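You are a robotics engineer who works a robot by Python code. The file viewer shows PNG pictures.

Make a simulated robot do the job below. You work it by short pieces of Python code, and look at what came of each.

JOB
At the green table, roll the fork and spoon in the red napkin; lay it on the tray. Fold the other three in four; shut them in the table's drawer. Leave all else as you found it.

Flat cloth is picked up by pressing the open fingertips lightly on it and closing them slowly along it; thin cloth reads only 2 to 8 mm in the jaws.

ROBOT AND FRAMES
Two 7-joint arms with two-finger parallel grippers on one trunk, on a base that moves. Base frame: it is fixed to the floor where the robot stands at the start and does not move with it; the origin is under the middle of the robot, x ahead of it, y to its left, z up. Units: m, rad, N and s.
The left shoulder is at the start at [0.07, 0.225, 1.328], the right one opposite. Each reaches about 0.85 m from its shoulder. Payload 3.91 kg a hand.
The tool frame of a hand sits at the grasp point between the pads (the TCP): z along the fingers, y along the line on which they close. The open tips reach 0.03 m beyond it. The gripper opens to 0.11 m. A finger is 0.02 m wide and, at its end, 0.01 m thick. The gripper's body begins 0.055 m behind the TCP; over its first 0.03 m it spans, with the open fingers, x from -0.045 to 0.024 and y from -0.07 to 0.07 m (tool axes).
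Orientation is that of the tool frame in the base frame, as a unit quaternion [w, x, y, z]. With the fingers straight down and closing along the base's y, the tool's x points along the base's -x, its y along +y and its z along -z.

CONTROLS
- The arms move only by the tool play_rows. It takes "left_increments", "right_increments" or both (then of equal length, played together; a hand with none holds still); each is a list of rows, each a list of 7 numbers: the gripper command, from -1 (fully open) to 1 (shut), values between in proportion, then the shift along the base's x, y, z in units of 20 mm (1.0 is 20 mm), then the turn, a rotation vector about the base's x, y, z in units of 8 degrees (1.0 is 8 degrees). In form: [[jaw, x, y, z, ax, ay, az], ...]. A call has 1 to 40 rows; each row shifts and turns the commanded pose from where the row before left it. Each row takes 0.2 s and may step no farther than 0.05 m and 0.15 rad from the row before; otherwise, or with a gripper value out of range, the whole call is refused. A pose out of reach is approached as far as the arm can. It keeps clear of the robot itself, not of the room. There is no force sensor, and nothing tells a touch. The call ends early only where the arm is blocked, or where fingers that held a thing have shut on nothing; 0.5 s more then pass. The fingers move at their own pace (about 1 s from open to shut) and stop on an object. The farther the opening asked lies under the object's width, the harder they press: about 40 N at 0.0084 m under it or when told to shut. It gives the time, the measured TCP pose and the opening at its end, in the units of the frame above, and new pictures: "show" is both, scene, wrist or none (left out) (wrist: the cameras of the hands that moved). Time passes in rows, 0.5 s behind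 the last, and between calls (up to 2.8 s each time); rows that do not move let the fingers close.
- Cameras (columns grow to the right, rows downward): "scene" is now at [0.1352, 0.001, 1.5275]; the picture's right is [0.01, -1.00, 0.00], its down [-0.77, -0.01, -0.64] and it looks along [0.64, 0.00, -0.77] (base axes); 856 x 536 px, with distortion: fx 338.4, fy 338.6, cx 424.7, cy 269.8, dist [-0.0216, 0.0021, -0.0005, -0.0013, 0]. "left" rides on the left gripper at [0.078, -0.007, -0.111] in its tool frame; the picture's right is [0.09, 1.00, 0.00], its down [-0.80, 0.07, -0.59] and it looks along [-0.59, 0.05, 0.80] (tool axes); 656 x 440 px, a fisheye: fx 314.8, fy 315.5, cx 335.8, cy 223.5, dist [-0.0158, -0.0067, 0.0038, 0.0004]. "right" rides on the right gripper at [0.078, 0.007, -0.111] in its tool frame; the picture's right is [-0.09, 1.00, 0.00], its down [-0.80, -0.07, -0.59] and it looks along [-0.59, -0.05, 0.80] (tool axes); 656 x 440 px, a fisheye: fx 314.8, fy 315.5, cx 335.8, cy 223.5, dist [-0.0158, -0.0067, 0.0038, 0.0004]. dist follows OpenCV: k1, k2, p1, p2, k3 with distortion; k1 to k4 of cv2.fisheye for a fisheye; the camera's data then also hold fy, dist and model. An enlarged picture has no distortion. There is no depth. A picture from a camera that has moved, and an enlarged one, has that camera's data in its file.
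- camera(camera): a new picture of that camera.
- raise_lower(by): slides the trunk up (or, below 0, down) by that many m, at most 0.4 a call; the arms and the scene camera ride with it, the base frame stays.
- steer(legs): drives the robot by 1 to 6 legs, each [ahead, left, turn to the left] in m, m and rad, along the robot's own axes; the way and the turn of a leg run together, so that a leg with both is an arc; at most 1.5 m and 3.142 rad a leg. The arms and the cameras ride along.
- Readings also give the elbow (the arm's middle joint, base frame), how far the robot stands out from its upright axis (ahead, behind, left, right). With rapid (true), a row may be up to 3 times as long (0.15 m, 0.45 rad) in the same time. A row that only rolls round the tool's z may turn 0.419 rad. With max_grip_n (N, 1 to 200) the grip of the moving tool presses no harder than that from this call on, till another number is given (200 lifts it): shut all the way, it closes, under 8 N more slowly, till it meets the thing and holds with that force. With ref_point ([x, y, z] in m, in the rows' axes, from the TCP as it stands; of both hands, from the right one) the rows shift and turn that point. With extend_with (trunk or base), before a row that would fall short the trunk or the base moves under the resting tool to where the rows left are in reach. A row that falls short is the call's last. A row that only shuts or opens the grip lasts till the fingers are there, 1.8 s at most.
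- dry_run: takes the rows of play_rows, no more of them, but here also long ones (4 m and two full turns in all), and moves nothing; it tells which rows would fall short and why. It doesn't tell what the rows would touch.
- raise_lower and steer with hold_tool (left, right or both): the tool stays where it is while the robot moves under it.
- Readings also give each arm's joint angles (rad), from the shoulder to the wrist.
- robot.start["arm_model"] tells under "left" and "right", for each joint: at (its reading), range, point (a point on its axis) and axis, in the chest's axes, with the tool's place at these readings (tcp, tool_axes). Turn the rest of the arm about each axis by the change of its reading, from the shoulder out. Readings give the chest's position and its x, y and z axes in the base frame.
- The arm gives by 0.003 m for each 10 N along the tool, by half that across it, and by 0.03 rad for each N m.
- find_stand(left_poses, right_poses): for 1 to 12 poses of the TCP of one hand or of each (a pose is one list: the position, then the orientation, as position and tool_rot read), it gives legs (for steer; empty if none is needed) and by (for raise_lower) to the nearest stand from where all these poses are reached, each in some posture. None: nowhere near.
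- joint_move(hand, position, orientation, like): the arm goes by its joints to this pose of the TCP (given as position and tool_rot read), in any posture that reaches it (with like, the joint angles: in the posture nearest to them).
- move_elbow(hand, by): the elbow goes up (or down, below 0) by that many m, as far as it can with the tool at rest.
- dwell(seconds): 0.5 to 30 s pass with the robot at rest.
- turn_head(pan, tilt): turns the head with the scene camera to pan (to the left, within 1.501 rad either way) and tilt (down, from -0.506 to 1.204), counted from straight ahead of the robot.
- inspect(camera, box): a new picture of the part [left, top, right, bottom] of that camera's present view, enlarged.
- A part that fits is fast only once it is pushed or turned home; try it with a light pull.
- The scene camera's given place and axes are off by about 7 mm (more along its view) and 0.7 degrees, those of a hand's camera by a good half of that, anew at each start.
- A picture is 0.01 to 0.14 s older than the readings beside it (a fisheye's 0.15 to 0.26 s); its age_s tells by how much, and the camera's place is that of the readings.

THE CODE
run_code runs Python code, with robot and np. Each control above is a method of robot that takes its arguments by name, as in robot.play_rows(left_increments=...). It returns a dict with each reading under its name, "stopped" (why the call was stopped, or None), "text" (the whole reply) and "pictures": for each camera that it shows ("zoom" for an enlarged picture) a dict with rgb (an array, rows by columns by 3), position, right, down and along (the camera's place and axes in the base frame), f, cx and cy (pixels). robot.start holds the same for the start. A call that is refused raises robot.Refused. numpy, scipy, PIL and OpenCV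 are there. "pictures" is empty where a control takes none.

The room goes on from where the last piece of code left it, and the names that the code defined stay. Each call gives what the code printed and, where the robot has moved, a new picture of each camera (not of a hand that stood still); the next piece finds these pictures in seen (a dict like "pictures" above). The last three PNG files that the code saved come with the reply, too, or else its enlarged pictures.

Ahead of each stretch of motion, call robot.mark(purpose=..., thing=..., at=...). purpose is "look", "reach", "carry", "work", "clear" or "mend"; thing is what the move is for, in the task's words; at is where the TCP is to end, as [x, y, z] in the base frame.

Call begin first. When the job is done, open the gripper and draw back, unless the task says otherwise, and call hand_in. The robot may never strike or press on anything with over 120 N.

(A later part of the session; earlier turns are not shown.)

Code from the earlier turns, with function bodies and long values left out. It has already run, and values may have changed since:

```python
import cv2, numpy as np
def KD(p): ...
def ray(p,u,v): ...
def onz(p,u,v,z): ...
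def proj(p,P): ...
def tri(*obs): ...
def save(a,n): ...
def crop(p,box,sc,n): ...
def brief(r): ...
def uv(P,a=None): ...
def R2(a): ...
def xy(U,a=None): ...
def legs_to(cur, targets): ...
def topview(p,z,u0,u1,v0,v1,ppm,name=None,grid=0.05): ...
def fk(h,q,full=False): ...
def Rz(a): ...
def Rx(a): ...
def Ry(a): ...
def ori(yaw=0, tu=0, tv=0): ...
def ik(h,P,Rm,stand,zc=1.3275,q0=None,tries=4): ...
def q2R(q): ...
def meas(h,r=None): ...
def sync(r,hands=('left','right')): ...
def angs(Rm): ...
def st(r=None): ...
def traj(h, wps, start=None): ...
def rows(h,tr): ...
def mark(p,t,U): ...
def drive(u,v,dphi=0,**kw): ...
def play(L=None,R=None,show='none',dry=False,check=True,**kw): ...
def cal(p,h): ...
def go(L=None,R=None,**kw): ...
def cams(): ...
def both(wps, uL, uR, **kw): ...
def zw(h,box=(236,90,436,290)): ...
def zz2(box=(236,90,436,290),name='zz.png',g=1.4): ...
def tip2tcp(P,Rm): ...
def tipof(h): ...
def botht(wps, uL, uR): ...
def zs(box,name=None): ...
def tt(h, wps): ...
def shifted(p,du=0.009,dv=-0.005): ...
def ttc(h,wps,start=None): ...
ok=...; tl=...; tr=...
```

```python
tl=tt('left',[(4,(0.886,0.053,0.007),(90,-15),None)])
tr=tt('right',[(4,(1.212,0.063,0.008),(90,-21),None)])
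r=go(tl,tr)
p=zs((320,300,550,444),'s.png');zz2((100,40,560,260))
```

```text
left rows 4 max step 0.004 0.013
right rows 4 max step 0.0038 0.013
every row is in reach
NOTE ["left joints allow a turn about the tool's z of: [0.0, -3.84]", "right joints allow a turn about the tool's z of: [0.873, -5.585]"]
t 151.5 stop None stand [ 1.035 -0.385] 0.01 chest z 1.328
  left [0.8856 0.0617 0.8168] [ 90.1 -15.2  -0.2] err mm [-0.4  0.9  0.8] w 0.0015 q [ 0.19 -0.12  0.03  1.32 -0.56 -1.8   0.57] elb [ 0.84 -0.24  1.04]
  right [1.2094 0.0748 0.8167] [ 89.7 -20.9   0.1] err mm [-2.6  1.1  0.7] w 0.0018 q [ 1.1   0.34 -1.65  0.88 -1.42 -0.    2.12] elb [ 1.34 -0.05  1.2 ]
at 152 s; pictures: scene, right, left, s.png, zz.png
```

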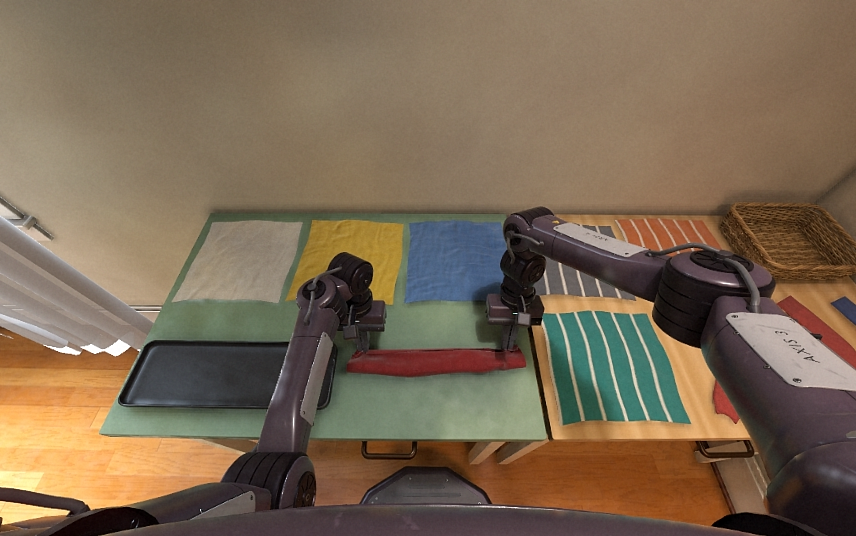

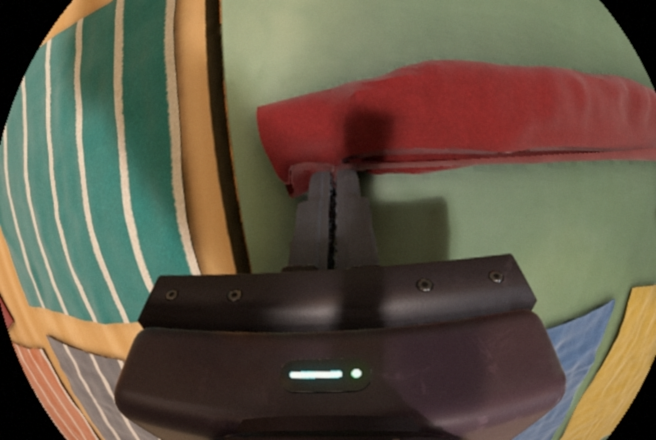

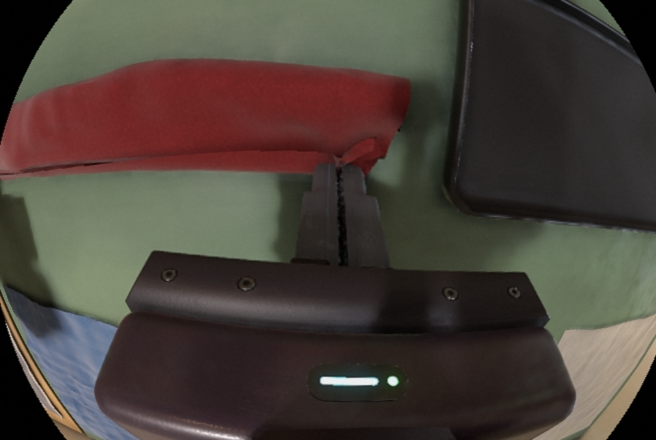

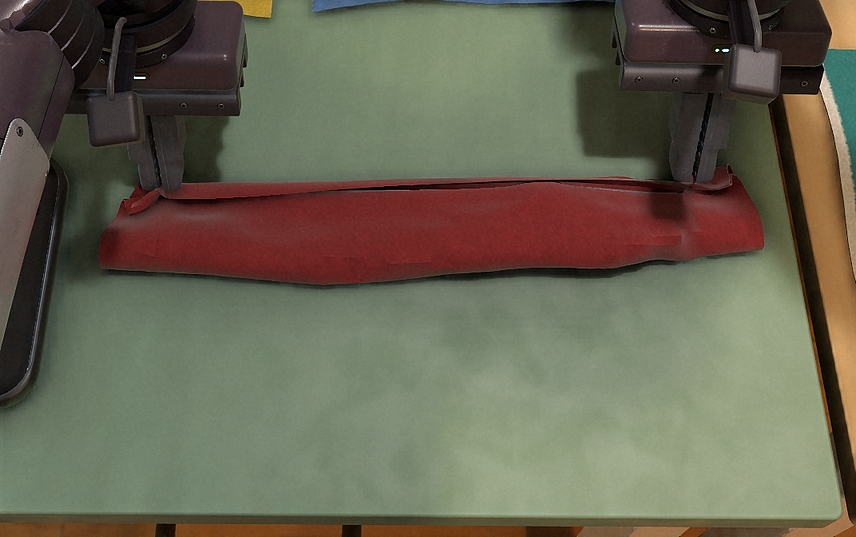

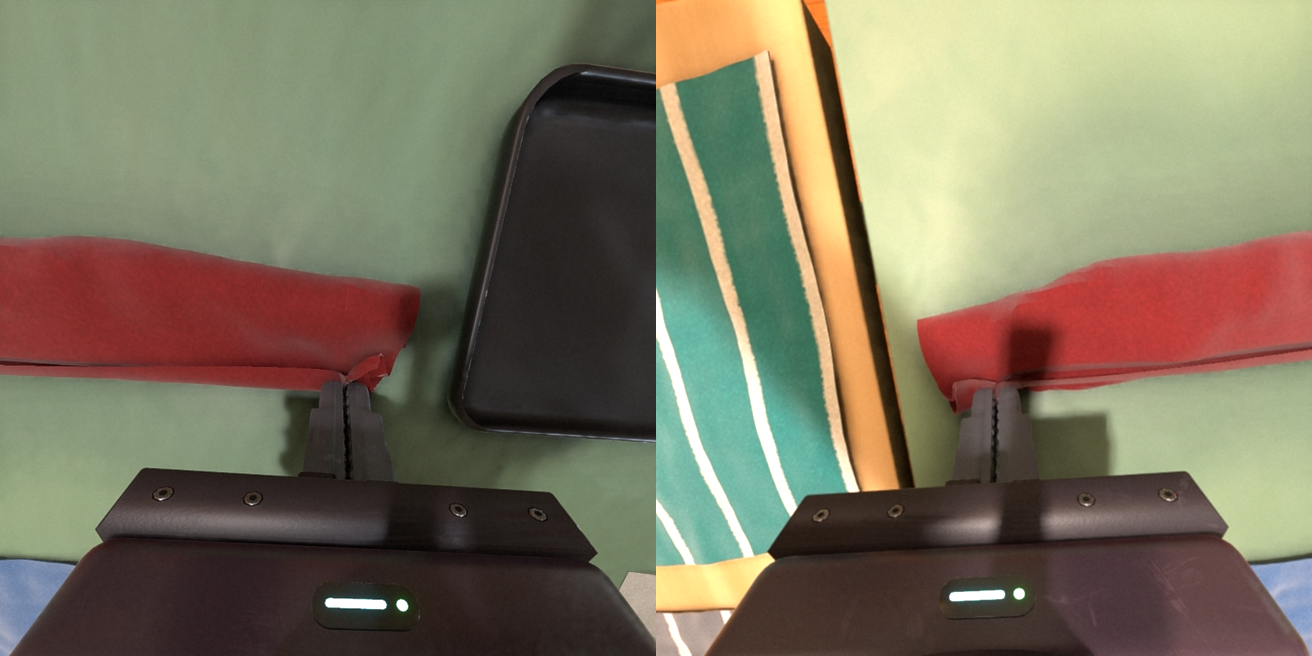

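```python
mark('clear','red napkin roll',(0.886,0.06,0.86))
tl=tt('left',[(2,(0.889,0.053,0.007),(90,-15),None),(2,None,None,0.02),(2,None,None,None),(4,(0.889,0.066,0.045),(90,0),None)])
tr=tt('right',[(2,(1.207,0.063,0.008),(90,-21),None),(2,None,None,0.02),(2,None,None,None),(4,(1.21,0.078,0.045),(90,-4),None)])
r=go(tl,tr)
p=zs((320,300,550,444),'s.png')
topview(shifted(p),0.79,0.82,1.28,-0.05,0.1,2400,'t.png',0.02)
```

```text
left rows 10 max step 0.0154 0.065
right rows 10 max step 0.0154 0.074
every row is in reach
NOTE ["left joints allow a turn about the tool's z of: [0.175, -3.84]", "right joints allow a turn about the tool's z of: [0.698, -5.76]"]
t 160.7 stop None stand [ 1.035 -0.385] 0.01 chest z 1.3279
  left [0.8889 0.065  0.8557] [90.2 -0.2  0.1] err mm [-0.1 -1.   0.7] w 0.0201 q [ 0.04 -0.07 -0.06  1.63 -0.59 -1.69  0.64] elb [ 0.83 -0.28  1.03]
  right [1.2096 0.0793 0.8552] [90.1 -3.9 -0.1] err mm [-0.4 -0.8  0.3] w 0.0205 q [ 1.2   0.61 -1.71  1.44 -1.22 -0.21  2.38] elb [ 1.41 -0.07  1.23]
at 161 s; pictures: scene, right, left, s.png, t.png
```

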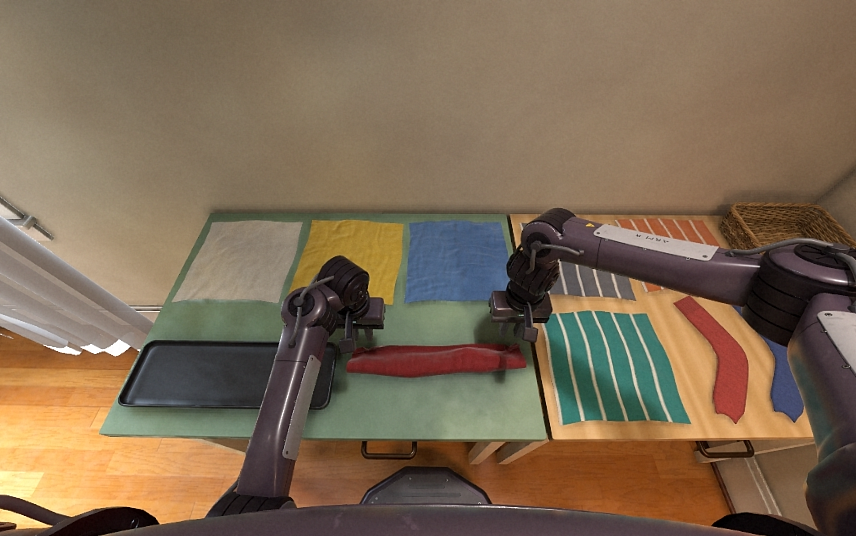

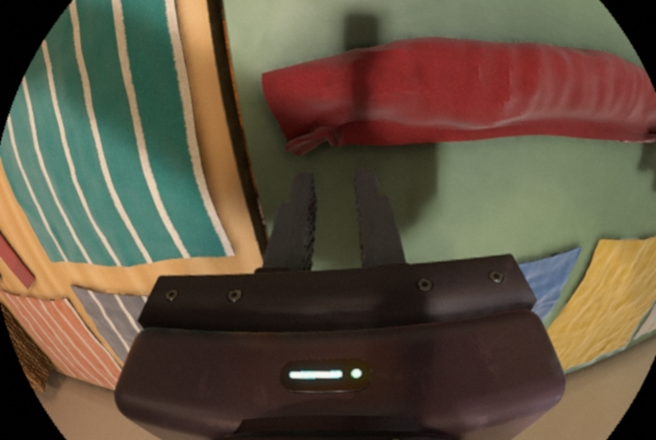

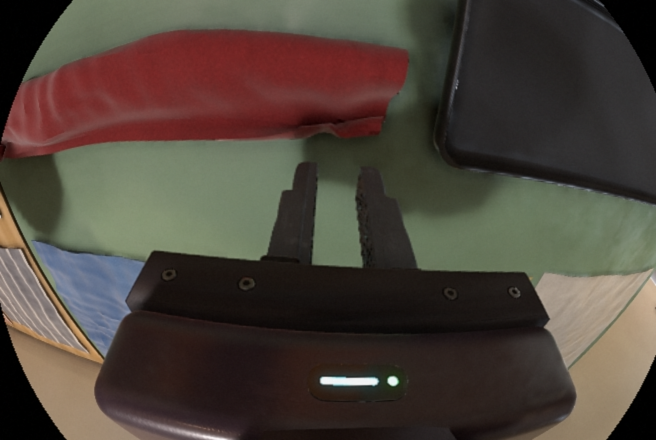

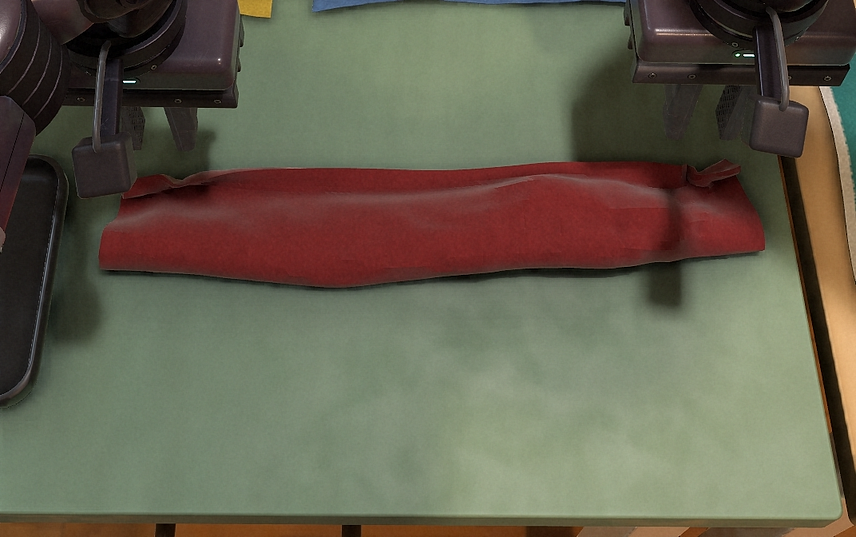

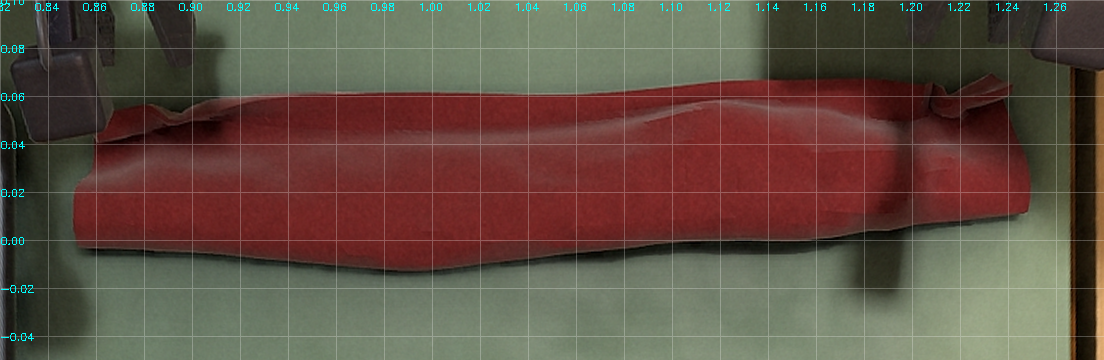

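```python
pt=zs((100,300,380,444));topview(shifted(pt),0.797,0.35,0.9,-0.13,0.12,1900,'t.png',0.02)
tr=tt('right',[(10,(1.24,0.14,0.06),(90,30),0.03)])
for te in (-20,-30,-40):
    tl=tt('left',[(3,(0.91,0.06,0.06),(68,6),0.04),(9,(1.045,0.028,0.05),(2,0),0.08),(4,(1.05,0.028,0.005),(2,0),None),(4,(1.05,0.028,0.07),None,0.02),(12,(0.62,-0.03,0.07),(0,te/2),None),(4,(0.61,-0.03,0.03),(0,te),None),(3,(0.61,0.005,0.014),(0,te),None)])
    print(te);play(tl,tr,dry=True)
```

```text
-20
left rows 39 max step 0.0528 0.133
right rows 39 max step 0.0055 0.059
left hand would fall short: row 6, 7, 8, 9, 10, 11, 12, 13, 14 (row 6: the arm would meet the robot's body; short by 0.019 m and 0.122 rad; another posture of the arm reaches the last pose; with extend_with the robot looks for a place from which the rows are in reach)
-30
left rows 39 max step 0.0528 0.133
right rows 39 max step 0.0055 0.059
left hand would fall short: row 6, 7, 8, 9, 10, 11, 12, 13, 14 (row 6: the arm would meet the robot's body; short by 0.019 m and 0.122 rad; another posture of the arm reaches the last pose; with extend_with the robot looks for a place from which the rows are in reach)
-40
left rows 39 max step 0.0528 0.133
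right rows 39 max step 0.0055 0.059
left hand would fall short: row 6, 7, 8, 9, 10, 11, 12, 13, 14, 32, 33, 34, 35, 36, 37, 38, 39 (row 6: the arm would meet the robot's body; short by 0.019 m and 0.122 rad; another posture of the arm reaches the last pose; with extend_with the robot looks for a place from which the rows are in reach)
at 161 s; pictures: scene, t.png
```

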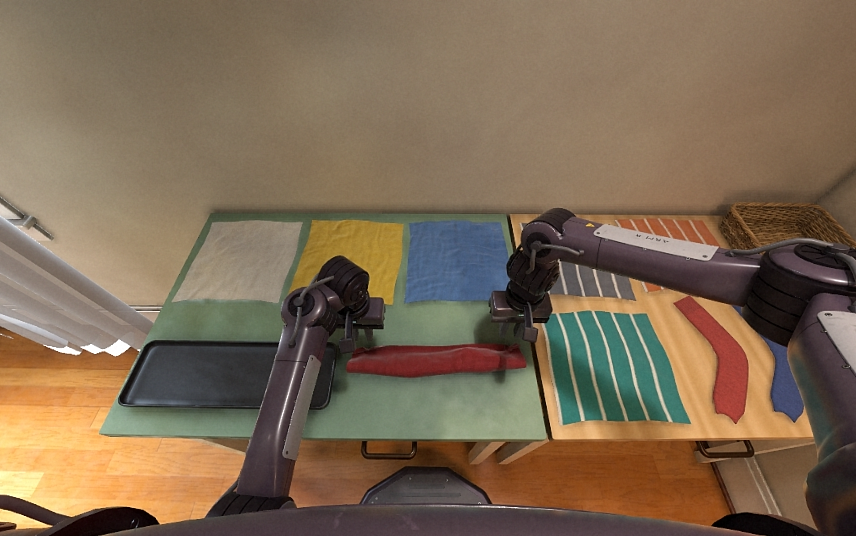

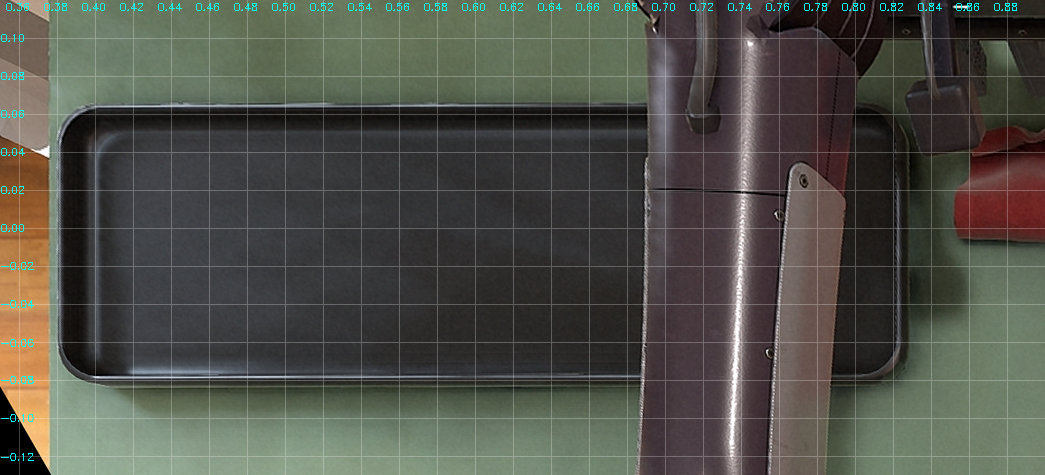

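```python
def first_ok(cands,**kw):
    for L,R in cands:
        d=play(L,R,dry=True)
        if 'every row' in d['text']: return L,R
    raise RuntimeError('no candidate')
mark('reach','red napkin roll',(1.05,0.028,0.815))
tr=tt('right',[(10,(1.24,0.14,0.06),(90,30),0.03)])
c=[(tt('left',[(3,(0.91,0.07,0.055),(70,t*0.6),0.04),(4,(0.97,0.06,0.055),(40,t),0.06),(4,(1.03,0.04,0.05),(8,t*0.6),0.08),(3,(1.05,0.026,0.042),(2,0),None)]),tr) for t in (12,18,25)]
L_,R_=first_ok(c)
r=play(L_,R_)
p=zs((320,300,550,444),'s.png')
```

```text
left rows 14 max step 0.0175 0.141
right rows 14 max step 0.0055 0.059
every row is in reach
NOTE ["left joints allow a turn about the tool's z of: [0.0, 0.0]", "right joints allow a turn about the tool's z of: [3.316, -5.585]"]
t 164.9 stop None stand [ 1.035 -0.385] 0.01 chest z 1.3271
  left [1.0495 0.0249 0.8519] [ 2.  -0.1  0.2] err mm [-0.5 -1.1 -0.1] w 0.0795 q [ 0.13 -0.14 -0.42  1.47 -0.85 -1.68 -0.26] elb [ 0.86 -0.26  1.04]
  right [1.2399 0.1251 0.8656] [90.1 29.9 -0.1] err mm [-0.1  0.1 -0.4] w 0.0305 q [ 1.16  0.88 -1.84  1.75 -0.56 -0.7   2.14] elb [ 1.48 -0.12  1.24]
at 165 s; pictures: scene, right, left, s.png
```

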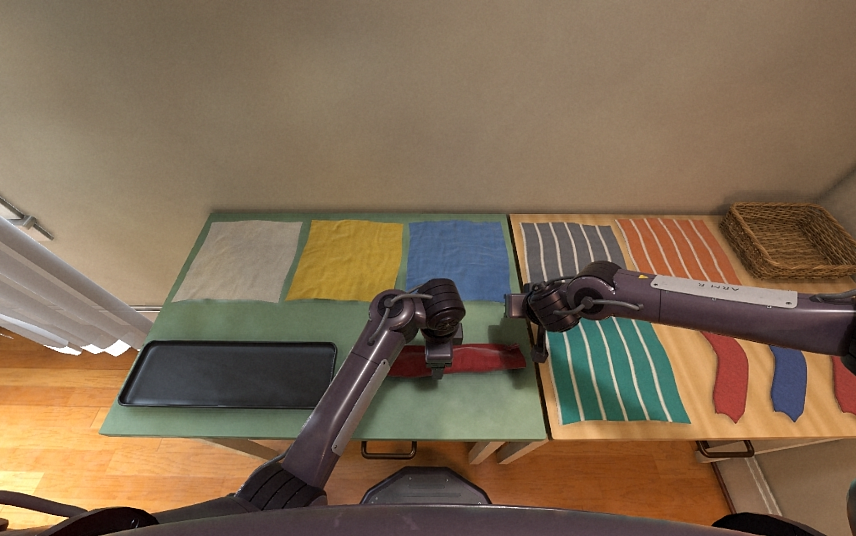

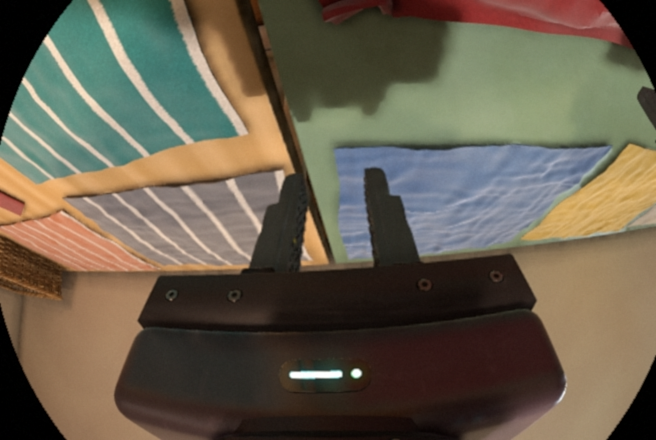

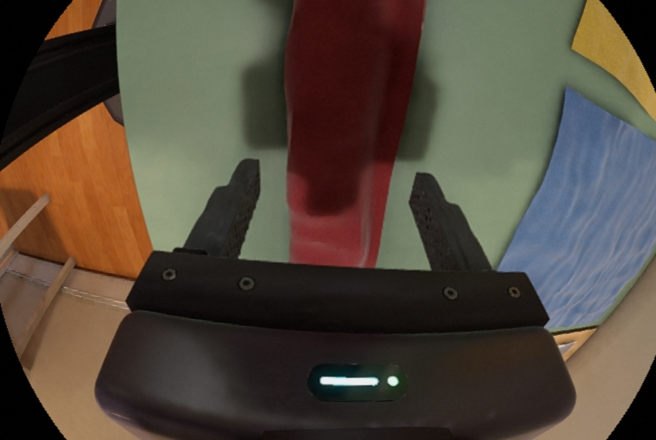

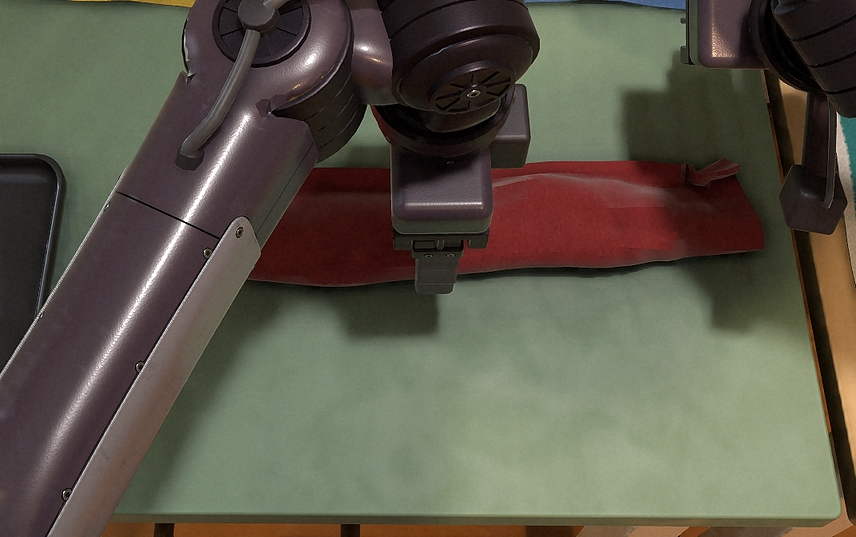

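```python
tl=tt('left',[(4,(1.05,0.027,0.004),(2,0),0.076),(1,None,None,None),(10,None,None,0.0),(4,None,None,None)])
r=go(tl,None,max_grip_n=12)
p=zs((320,300,550,444),'s.png');save(np.clip(zw('left',(200,0,470,280))*1.5,0,255),'zz.png')
```

```text
left rows 19 max step 0.0156 0.0
every row is in reach
NOTE ["left joints allow a turn about the tool's z of: [4.712, -3.142]"]
t 172.5 stop None stand [ 1.035 -0.385] 0.01 chest z 1.3272
  left [1.0494 0.0261 0.8141] [ 2.1 -0.1  0.3] err mm [-0.6 -0.9  0.1] w 0.0157 q [ 0.18 -0.07 -0.52  1.35 -0.8  -1.53 -0.22] elb [ 0.84 -0.24  1.04]
  right [1.2393 0.125  0.866 ] [90.1 29.9 -0.1] err mm [-0.7  0.   0. ] w 0.0305 q [ 1.16  0.88 -1.84  1.75 -0.56 -0.7   2.14] elb [ 1.48 -0.12  1.24]
at 174 s; pictures: scene, left, s.png, zz.png
```

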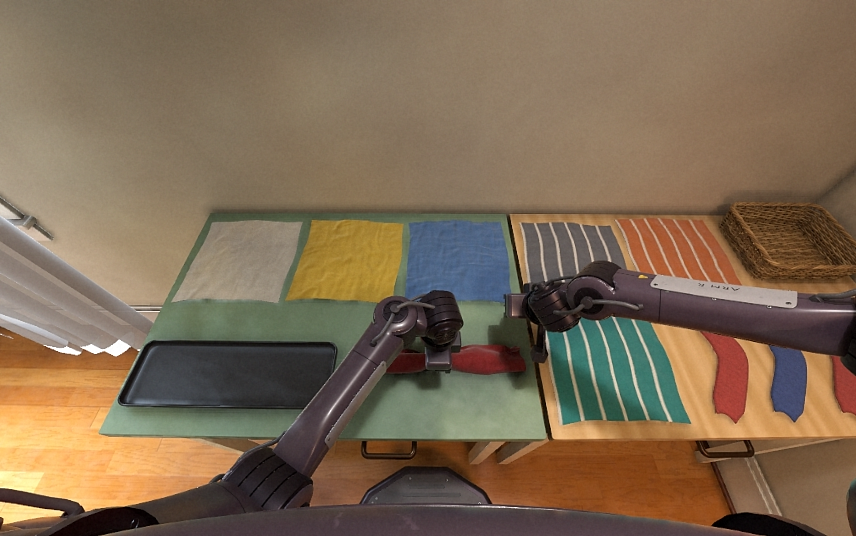

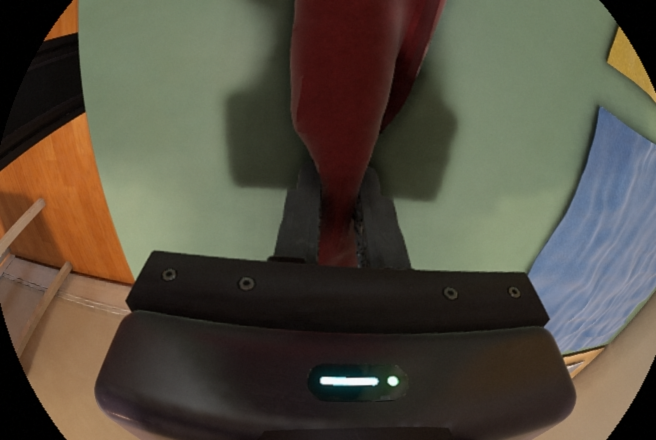

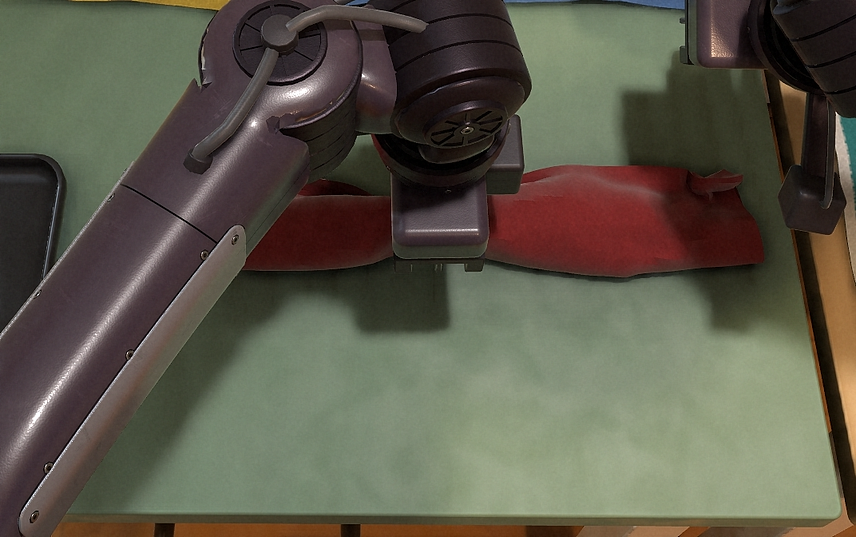

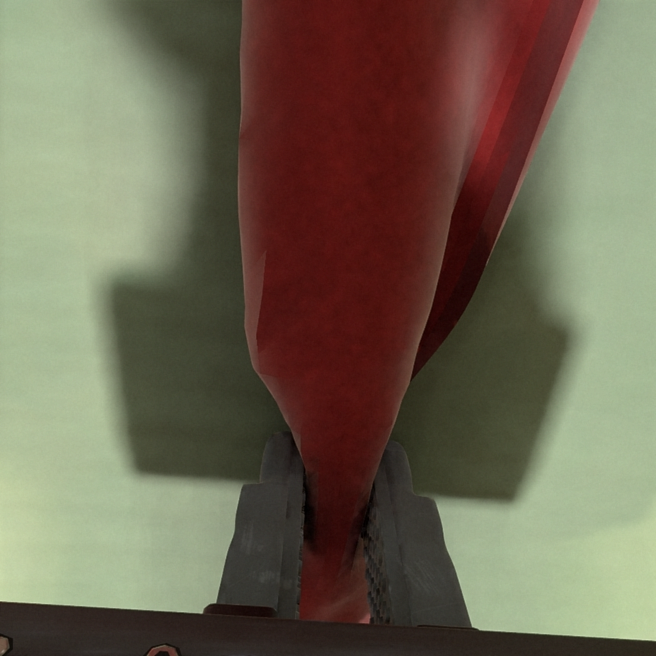

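```python
mark('carry','red napkin roll to the tray',(0.605,0.02,0.82))
c=[(tt('left',[(6,(1.04,0.03,0.06),(1,t),None)]),None) for t in (0,5,10)]
L_,R_=first_ok(c)
r=play(L_,R_)
p=zs((280,280,560,455),'s.png');save(np.clip(robot.inspect(camera='right',box=[328,0,656,220])['pictures']['zoom']['rgb']*1.4,0,255),'zz.png')
```

```text
left rows 6 max step 0.0095 0.003
every row is in reach
NOTE ["left joints allow a turn about the tool's z of: [0.175, -0.175]"]
t 177.3 stop None stand [ 1.035 -0.385] 0.01 chest z 1.3273
  left [1.0394 0.0288 0.8696] [ 1.2 -0.2  0.4] err mm [-0.6 -1.2 -0.4] w 0.0023 q [ 0.09 -0.14 -0.42  1.56 -0.63 -1.73 -0.5 ] elb [ 0.86 -0.27  1.03]
  right [1.2395 0.125  0.866 ] [90.1 29.9 -0.1] err mm [-0.5 -0.   0. ] w 0.0305 q [ 1.16  0.88 -1.84  1.75 -0.56 -0.7   2.14] elb [ 1.48 -0.12  1.24]
at 177 s; pictures: scene, left, s.png, zz.png
```

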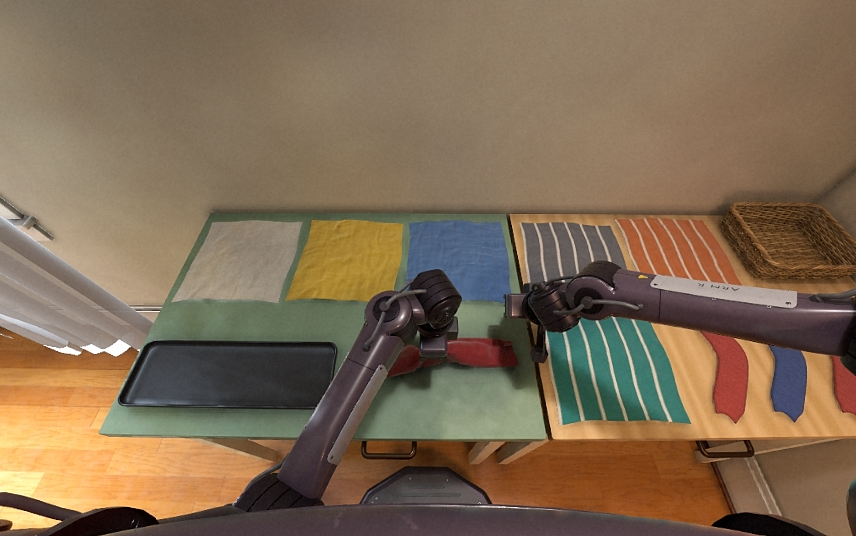

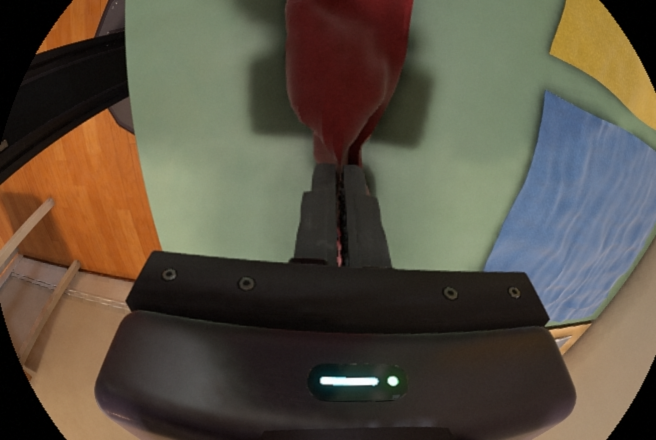

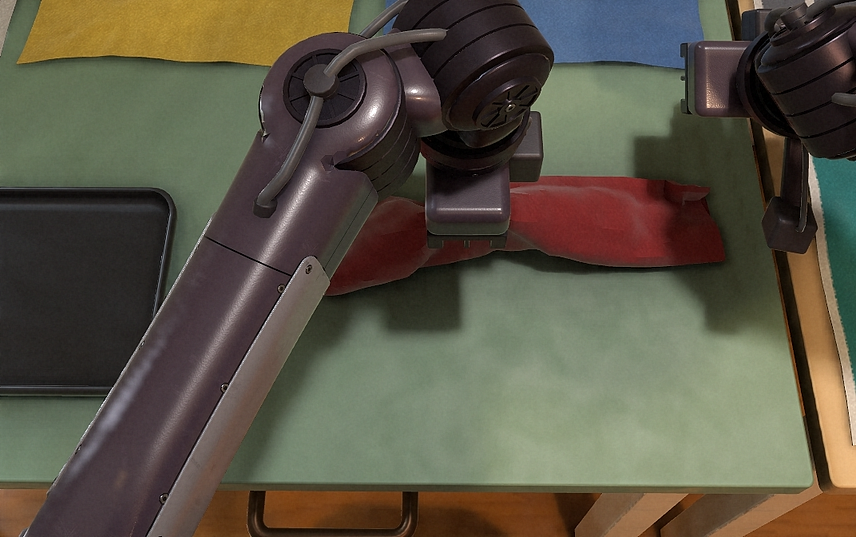

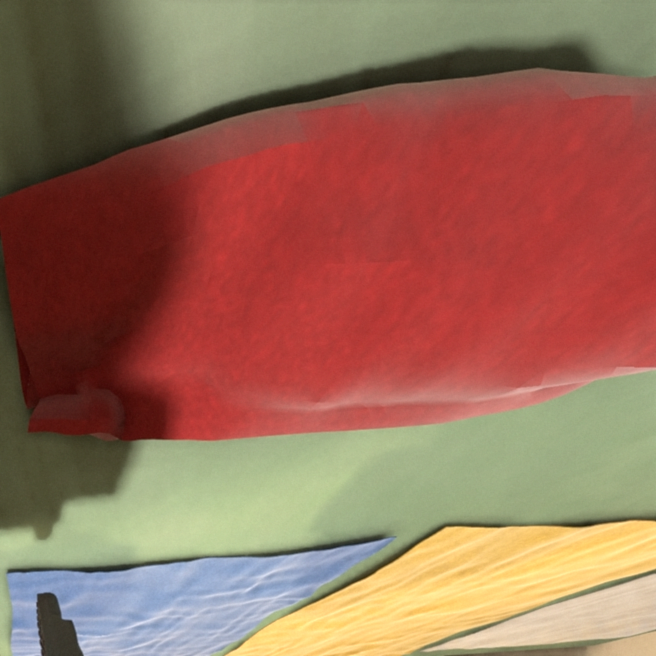

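```python
W=cams()
save(np.clip(cv2.resize(W['right']['rgb'][0:200,280:656],None,fx=3,fy=3,interpolation=cv2.INTER_CUBIC)*1.4,0,255),'zz.png')
save(np.clip(zw('left',(200,0,470,220))*1.6,0,255),'z2.png')
a=zs((380,315,540,415),'s.png')
```

```text
at 177 s; pictures: zz.png, z2.png, s.png
```

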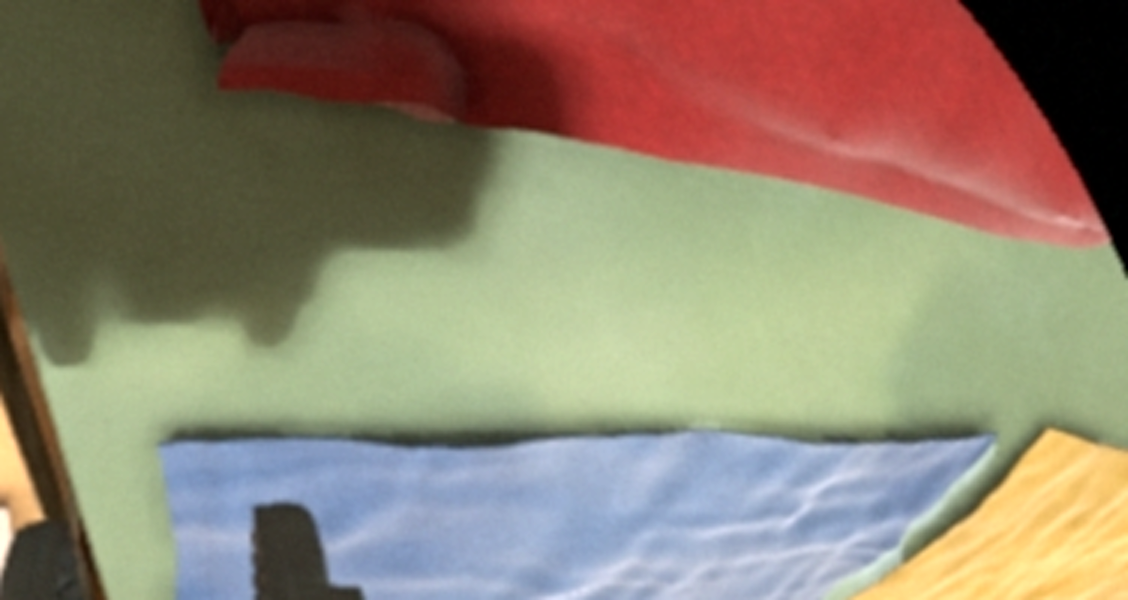

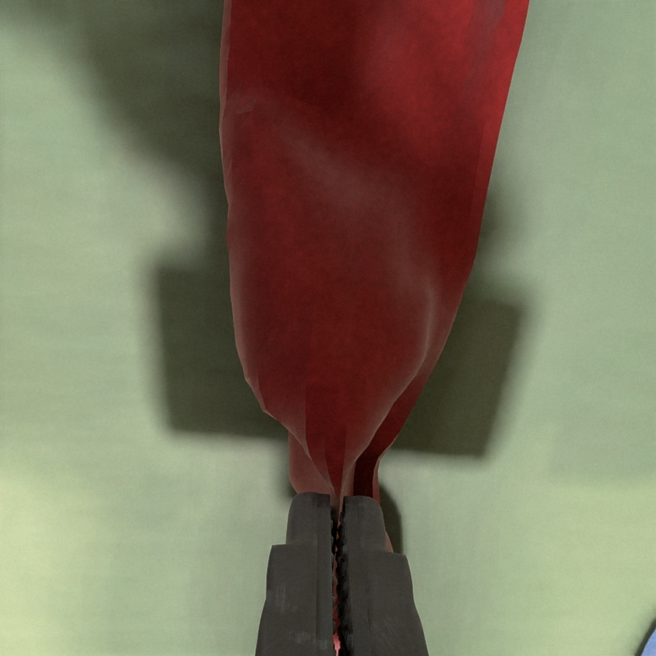

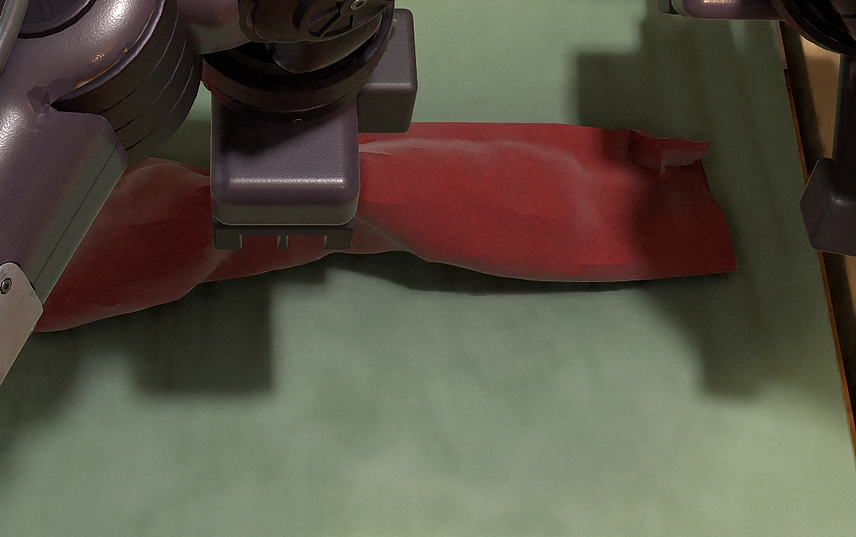

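```python
mark('mend','red napkin roll',(1.05,0.03,0.83))
tl=tt('left',[(6,(1.048,0.034,0.02),(2,0),None),(4,None,None,0.05),(2,None,None,None)])
r=go(tl,None)
c=[(tt('left',[(3,(1.04,0.034,0.05),(2,t),0.07),(6,(0.955,0.028,0.05),(2,0),0.08)]),None) for t in (0,5,10)]
L_,R_=first_ok(c);r=play(L_,R_)
p=zs((320,300,550,444),'s.png')
topview(shifted(p),0.79,0.82,1.28,-0.05,0.1,2400,'t.png',0.02)
```

```text
left rows 12 max step 0.0106 0.003
every row is in reach
NOTE ["left joints allow a turn about the tool's z of: [3.491, -2.793]"]
t 185.4 stop None stand [ 1.035 -0.385] 0.01 chest z 1.3273
  left [1.0477 0.0335 0.8298] [ 2.  -0.1  0.1] err mm [-0.3 -0.5 -0.2] w 0.0504 q [ 0.14 -0.09 -0.5   1.42 -0.59 -1.59 -0.45] elb [ 0.84 -0.26  1.03]
  right [1.2393 0.125  0.866 ] [90.1 29.9 -0.1] err mm [-0.7  0.   0. ] w 0.0305 q [ 1.16  0.88 -1.84  1.75 -0.56 -0.7   2.14] elb [ 1.48 -0.12  1.24]
left rows 9 max step 0.0209 0.0
every row is in reach
NOTE ["left joints allow a turn about the tool's z of: [0.873, -0.349]"]
t 188.2 stop None stand [ 1.035 -0.385] 0.01 chest z 1.3273
  left [0.9541 0.0269 0.8612] [ 2.  -0.3  0.2] err mm [-0.9 -1.1  1.2] w 0.0804 q [-0.02 -0.09 -0.21  1.69 -0.7  -1.72 -0.64] elb [ 0.84 -0.3   1.03]
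  right [1.2393 0.125  0.866 ] [90.1 29.9 -0.1] err mm [-0.7  0.   0. ] w 0.0305 q [ 1.16  0.88 -1.84  1.75 -0.56 -0.7   2.14] elb [ 1.48 -0.12  1.24]
at 188 s; pictures: scene, left, s.png, t.png
```

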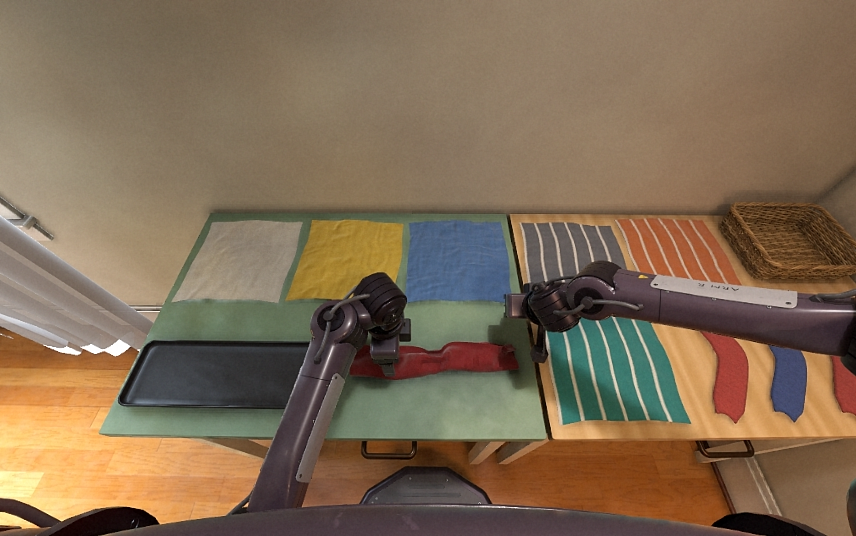

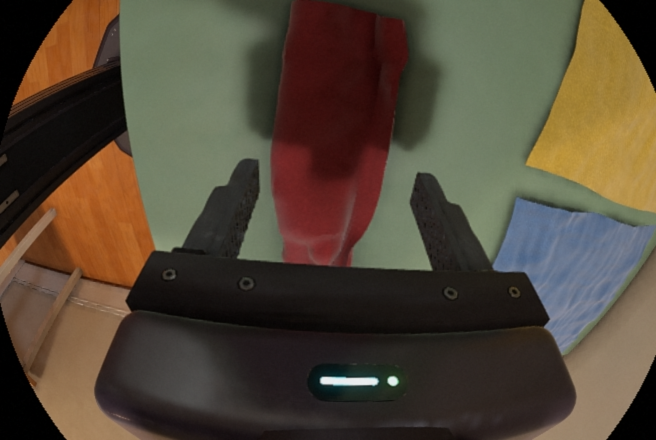

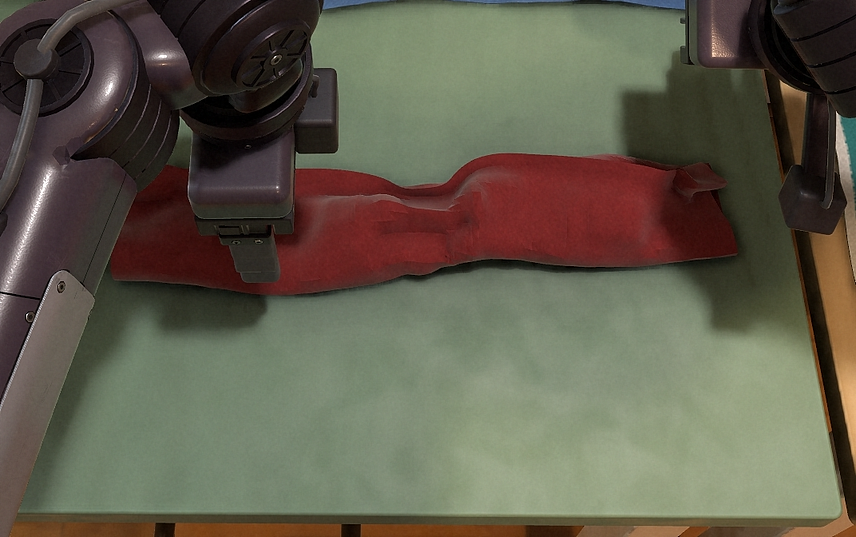

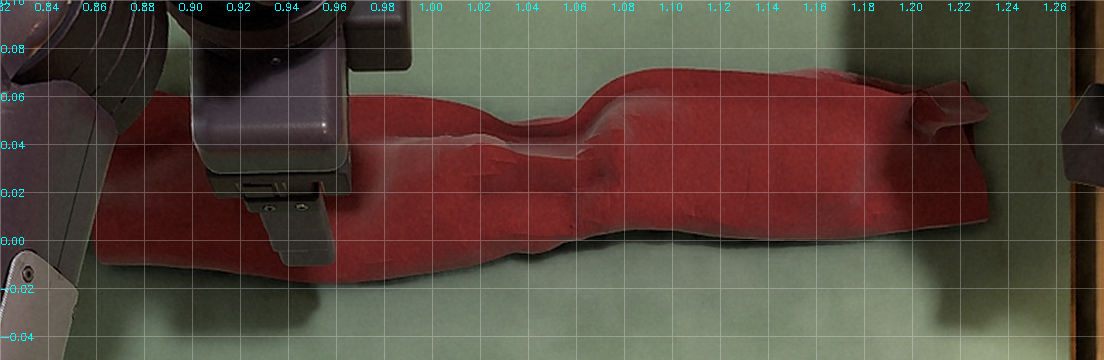

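```python
mark('mend','outer edge of the red napkin roll',(0.9,0.03,0.83))
tr=tt('right',[(12,(1.18,0.07,0.04),(90,35),0.03)])
c=[(tt('left',[(4,(0.94,0.04,0.055),(28,t),0.06),(8,(0.905,0.06,0.04),(90,35),0.03)]),tr) for t in (12,18,25)]
L_,R_=first_ok(c);r=play(L_,R_)
p=zs((320,300,550,444),'s.png');zz2((170,20,500,260),g=1.6)
```

```text
left rows 12 max step 0.0066 0.143
right rows 12 max step 0.008 0.007
every row is in reach
NOTE ["left joints allow a turn about the tool's z of: [5.934, -1.222]", "right joints allow a turn about the tool's z of: [3.316, -5.76]"]
t 191.3 stop None stand [ 1.035 -0.385] 0.01 chest z 1.3269
  left [0.9037 0.0418 0.8449] [90.3 34.9 -0. ] err mm [-1.3 -1.   0.3] w 0.0383 q [-0.24  0.36 -0.6   1.89  0.42 -0.96  0.3 ] elb [ 0.72 -0.37  1.05]
  right [1.1782 0.0525 0.8447] [89.9 34.8 -0.1] err mm [-1.8 -0.3  0.1] w 0.0305 q [ 1.07  0.8  -1.98  1.89 -0.29 -0.99  2.11] elb [ 1.46 -0.12  1.21]
at 191 s; pictures: scene, right, left, s.png, zz.png
```

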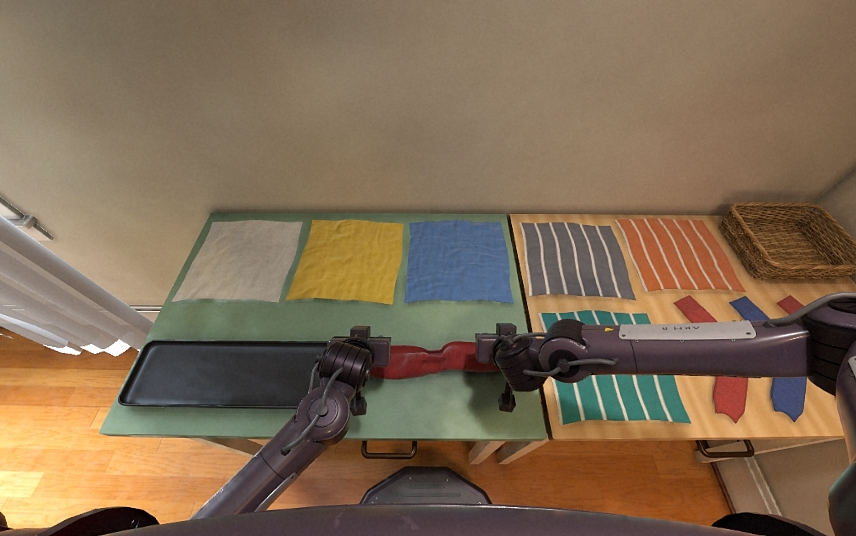

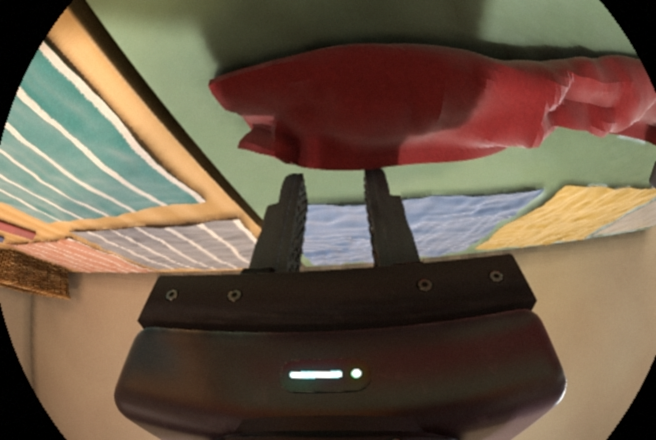

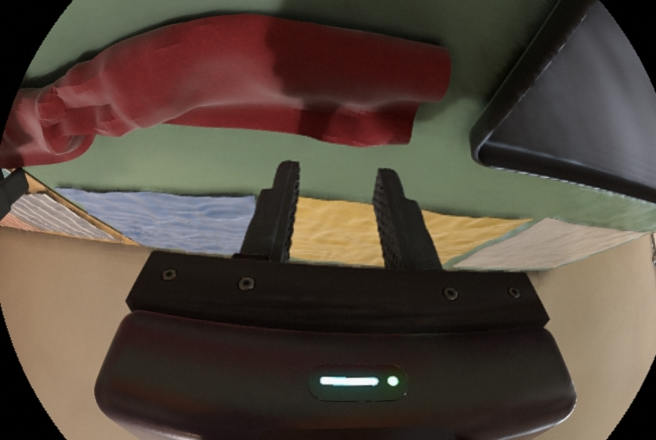

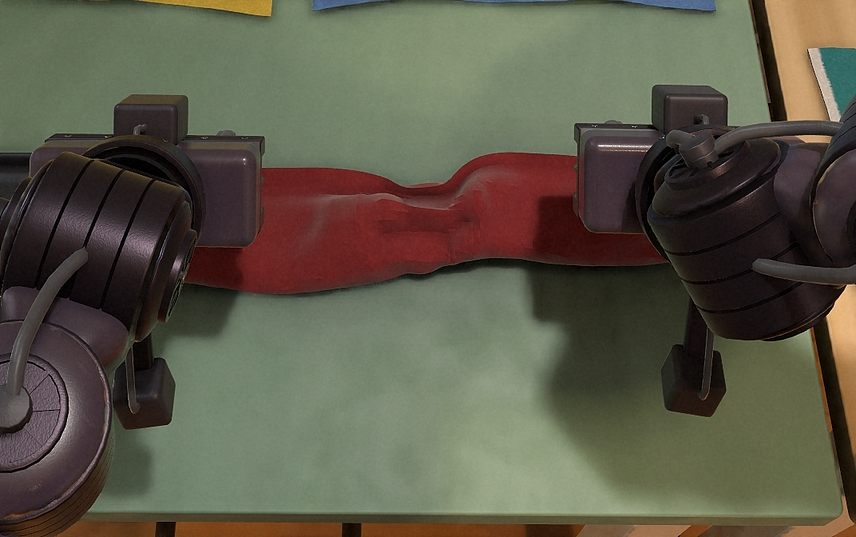

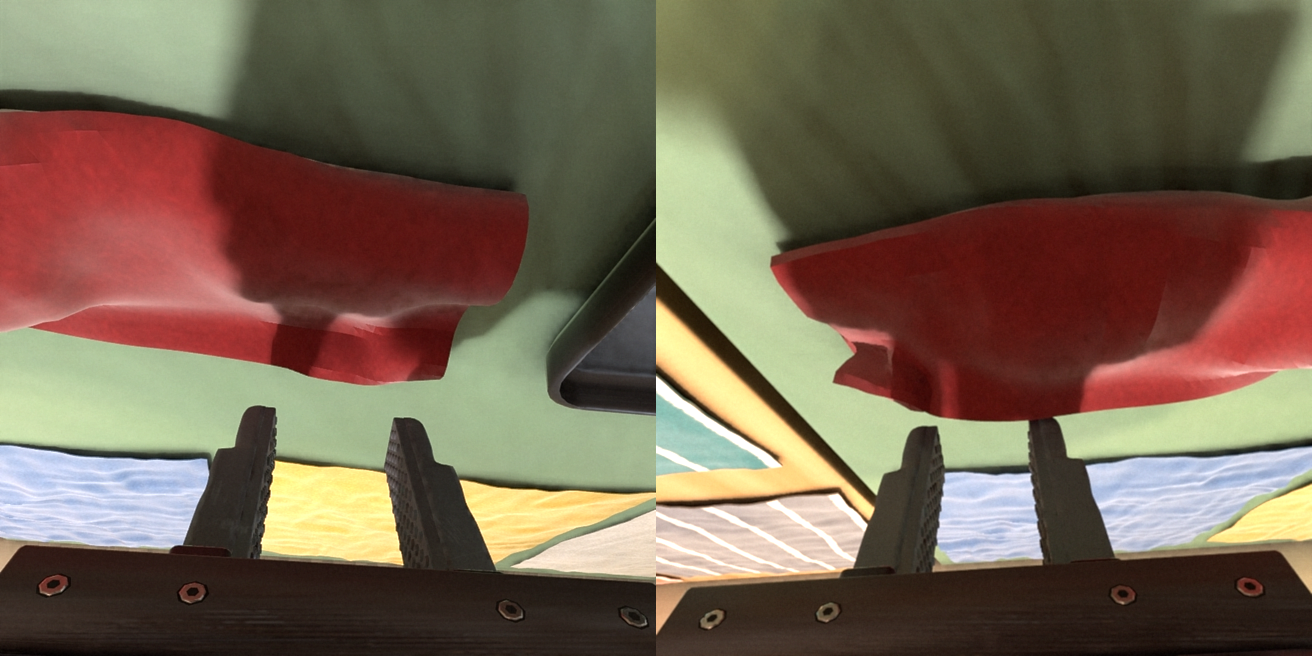

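```python
tl=tt('left',[(5,(0.982,0.064,0.022),(90,35),0.028),(3,(0.982,0.064,0.0052),None,None),(1,None,None,None),(6,None,None,0.0),(3,None,None,None)])
tr=tt('right',[(7,(1.22,0.14,0.07),(90,30),None)])
r=go(tl,tr,max_grip_n=40)
save(np.clip(zw('left',(200,40,470,280))*1.6,0,255),'zz.png')
if r['left_grip_width']>0.001:
    tl=tt('left',[(3,(0.984,0.054,0.03),(90,35),None),(4,(0.99,0.0,0.068),(90,40),None),(4,(0.995,-0.055,0.055),(90,48),None),(3,(0.995,-0.08,0.024),(90,55),None)])
    r=go(tl,None)
p=zs((320,300,550,444),'s.png')
```

```text
left rows 18 max step 0.0242 0.0
right rows 18 max step 0.0126 0.012
every row is in reach
NOTE ["left joints allow a turn about the tool's z of: [6.109, -1.047]", "right joints allow a turn about the tool's z of: [3.316, -5.585]"]
t 196.2 stop None stand [ 1.035 -0.385] 0.01 chest z 1.3276
  left [0.9818 0.0463 0.8116] [90.  34.9 -0. ] err mm [-0.2 -0.5  1.8] w 0.0018 q [-0.09  0.21 -0.83  1.65  0.63 -0.91  0.26] elb [ 0.76 -0.33  1.03]
  right [1.2191 0.1243 0.8761] [89.8 30.   0.1] err mm [-0.9 -0.7  0.1] w 0.0305 q [ 1.14  0.85 -1.78  1.76 -0.63 -0.74  2.18] elb [ 1.47 -0.12  1.24]
left rows 14 max step 0.0195 0.041
every row is in reach
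NOTE ["left joints allow a turn about the tool's z of: [3.316, -3.142]"]
t 199.6 stop None stand [ 1.035 -0.385] 0.01 chest z 1.3274
  left [ 0.9946 -0.1055  0.8216] [90.  54.7 -0.1] err mm [-0.4 -1.   0.4] w 0.0018 q [-0.26  0.36 -1.32  1.7   1.22 -0.38  0.26] elb [ 0.72 -0.39  1.05]
  right [1.2191 0.1244 0.8761] [89.8 30.   0.1] err mm [-0.9 -0.6  0.1] w 0.0305 q [ 1.14  0.85 -1.78  1.76 -0.63 -0.74  2.18] elb [ 1.47 -0.12  1.24]
at 200 s; pictures: scene, right, left, zz.png, s.png
```

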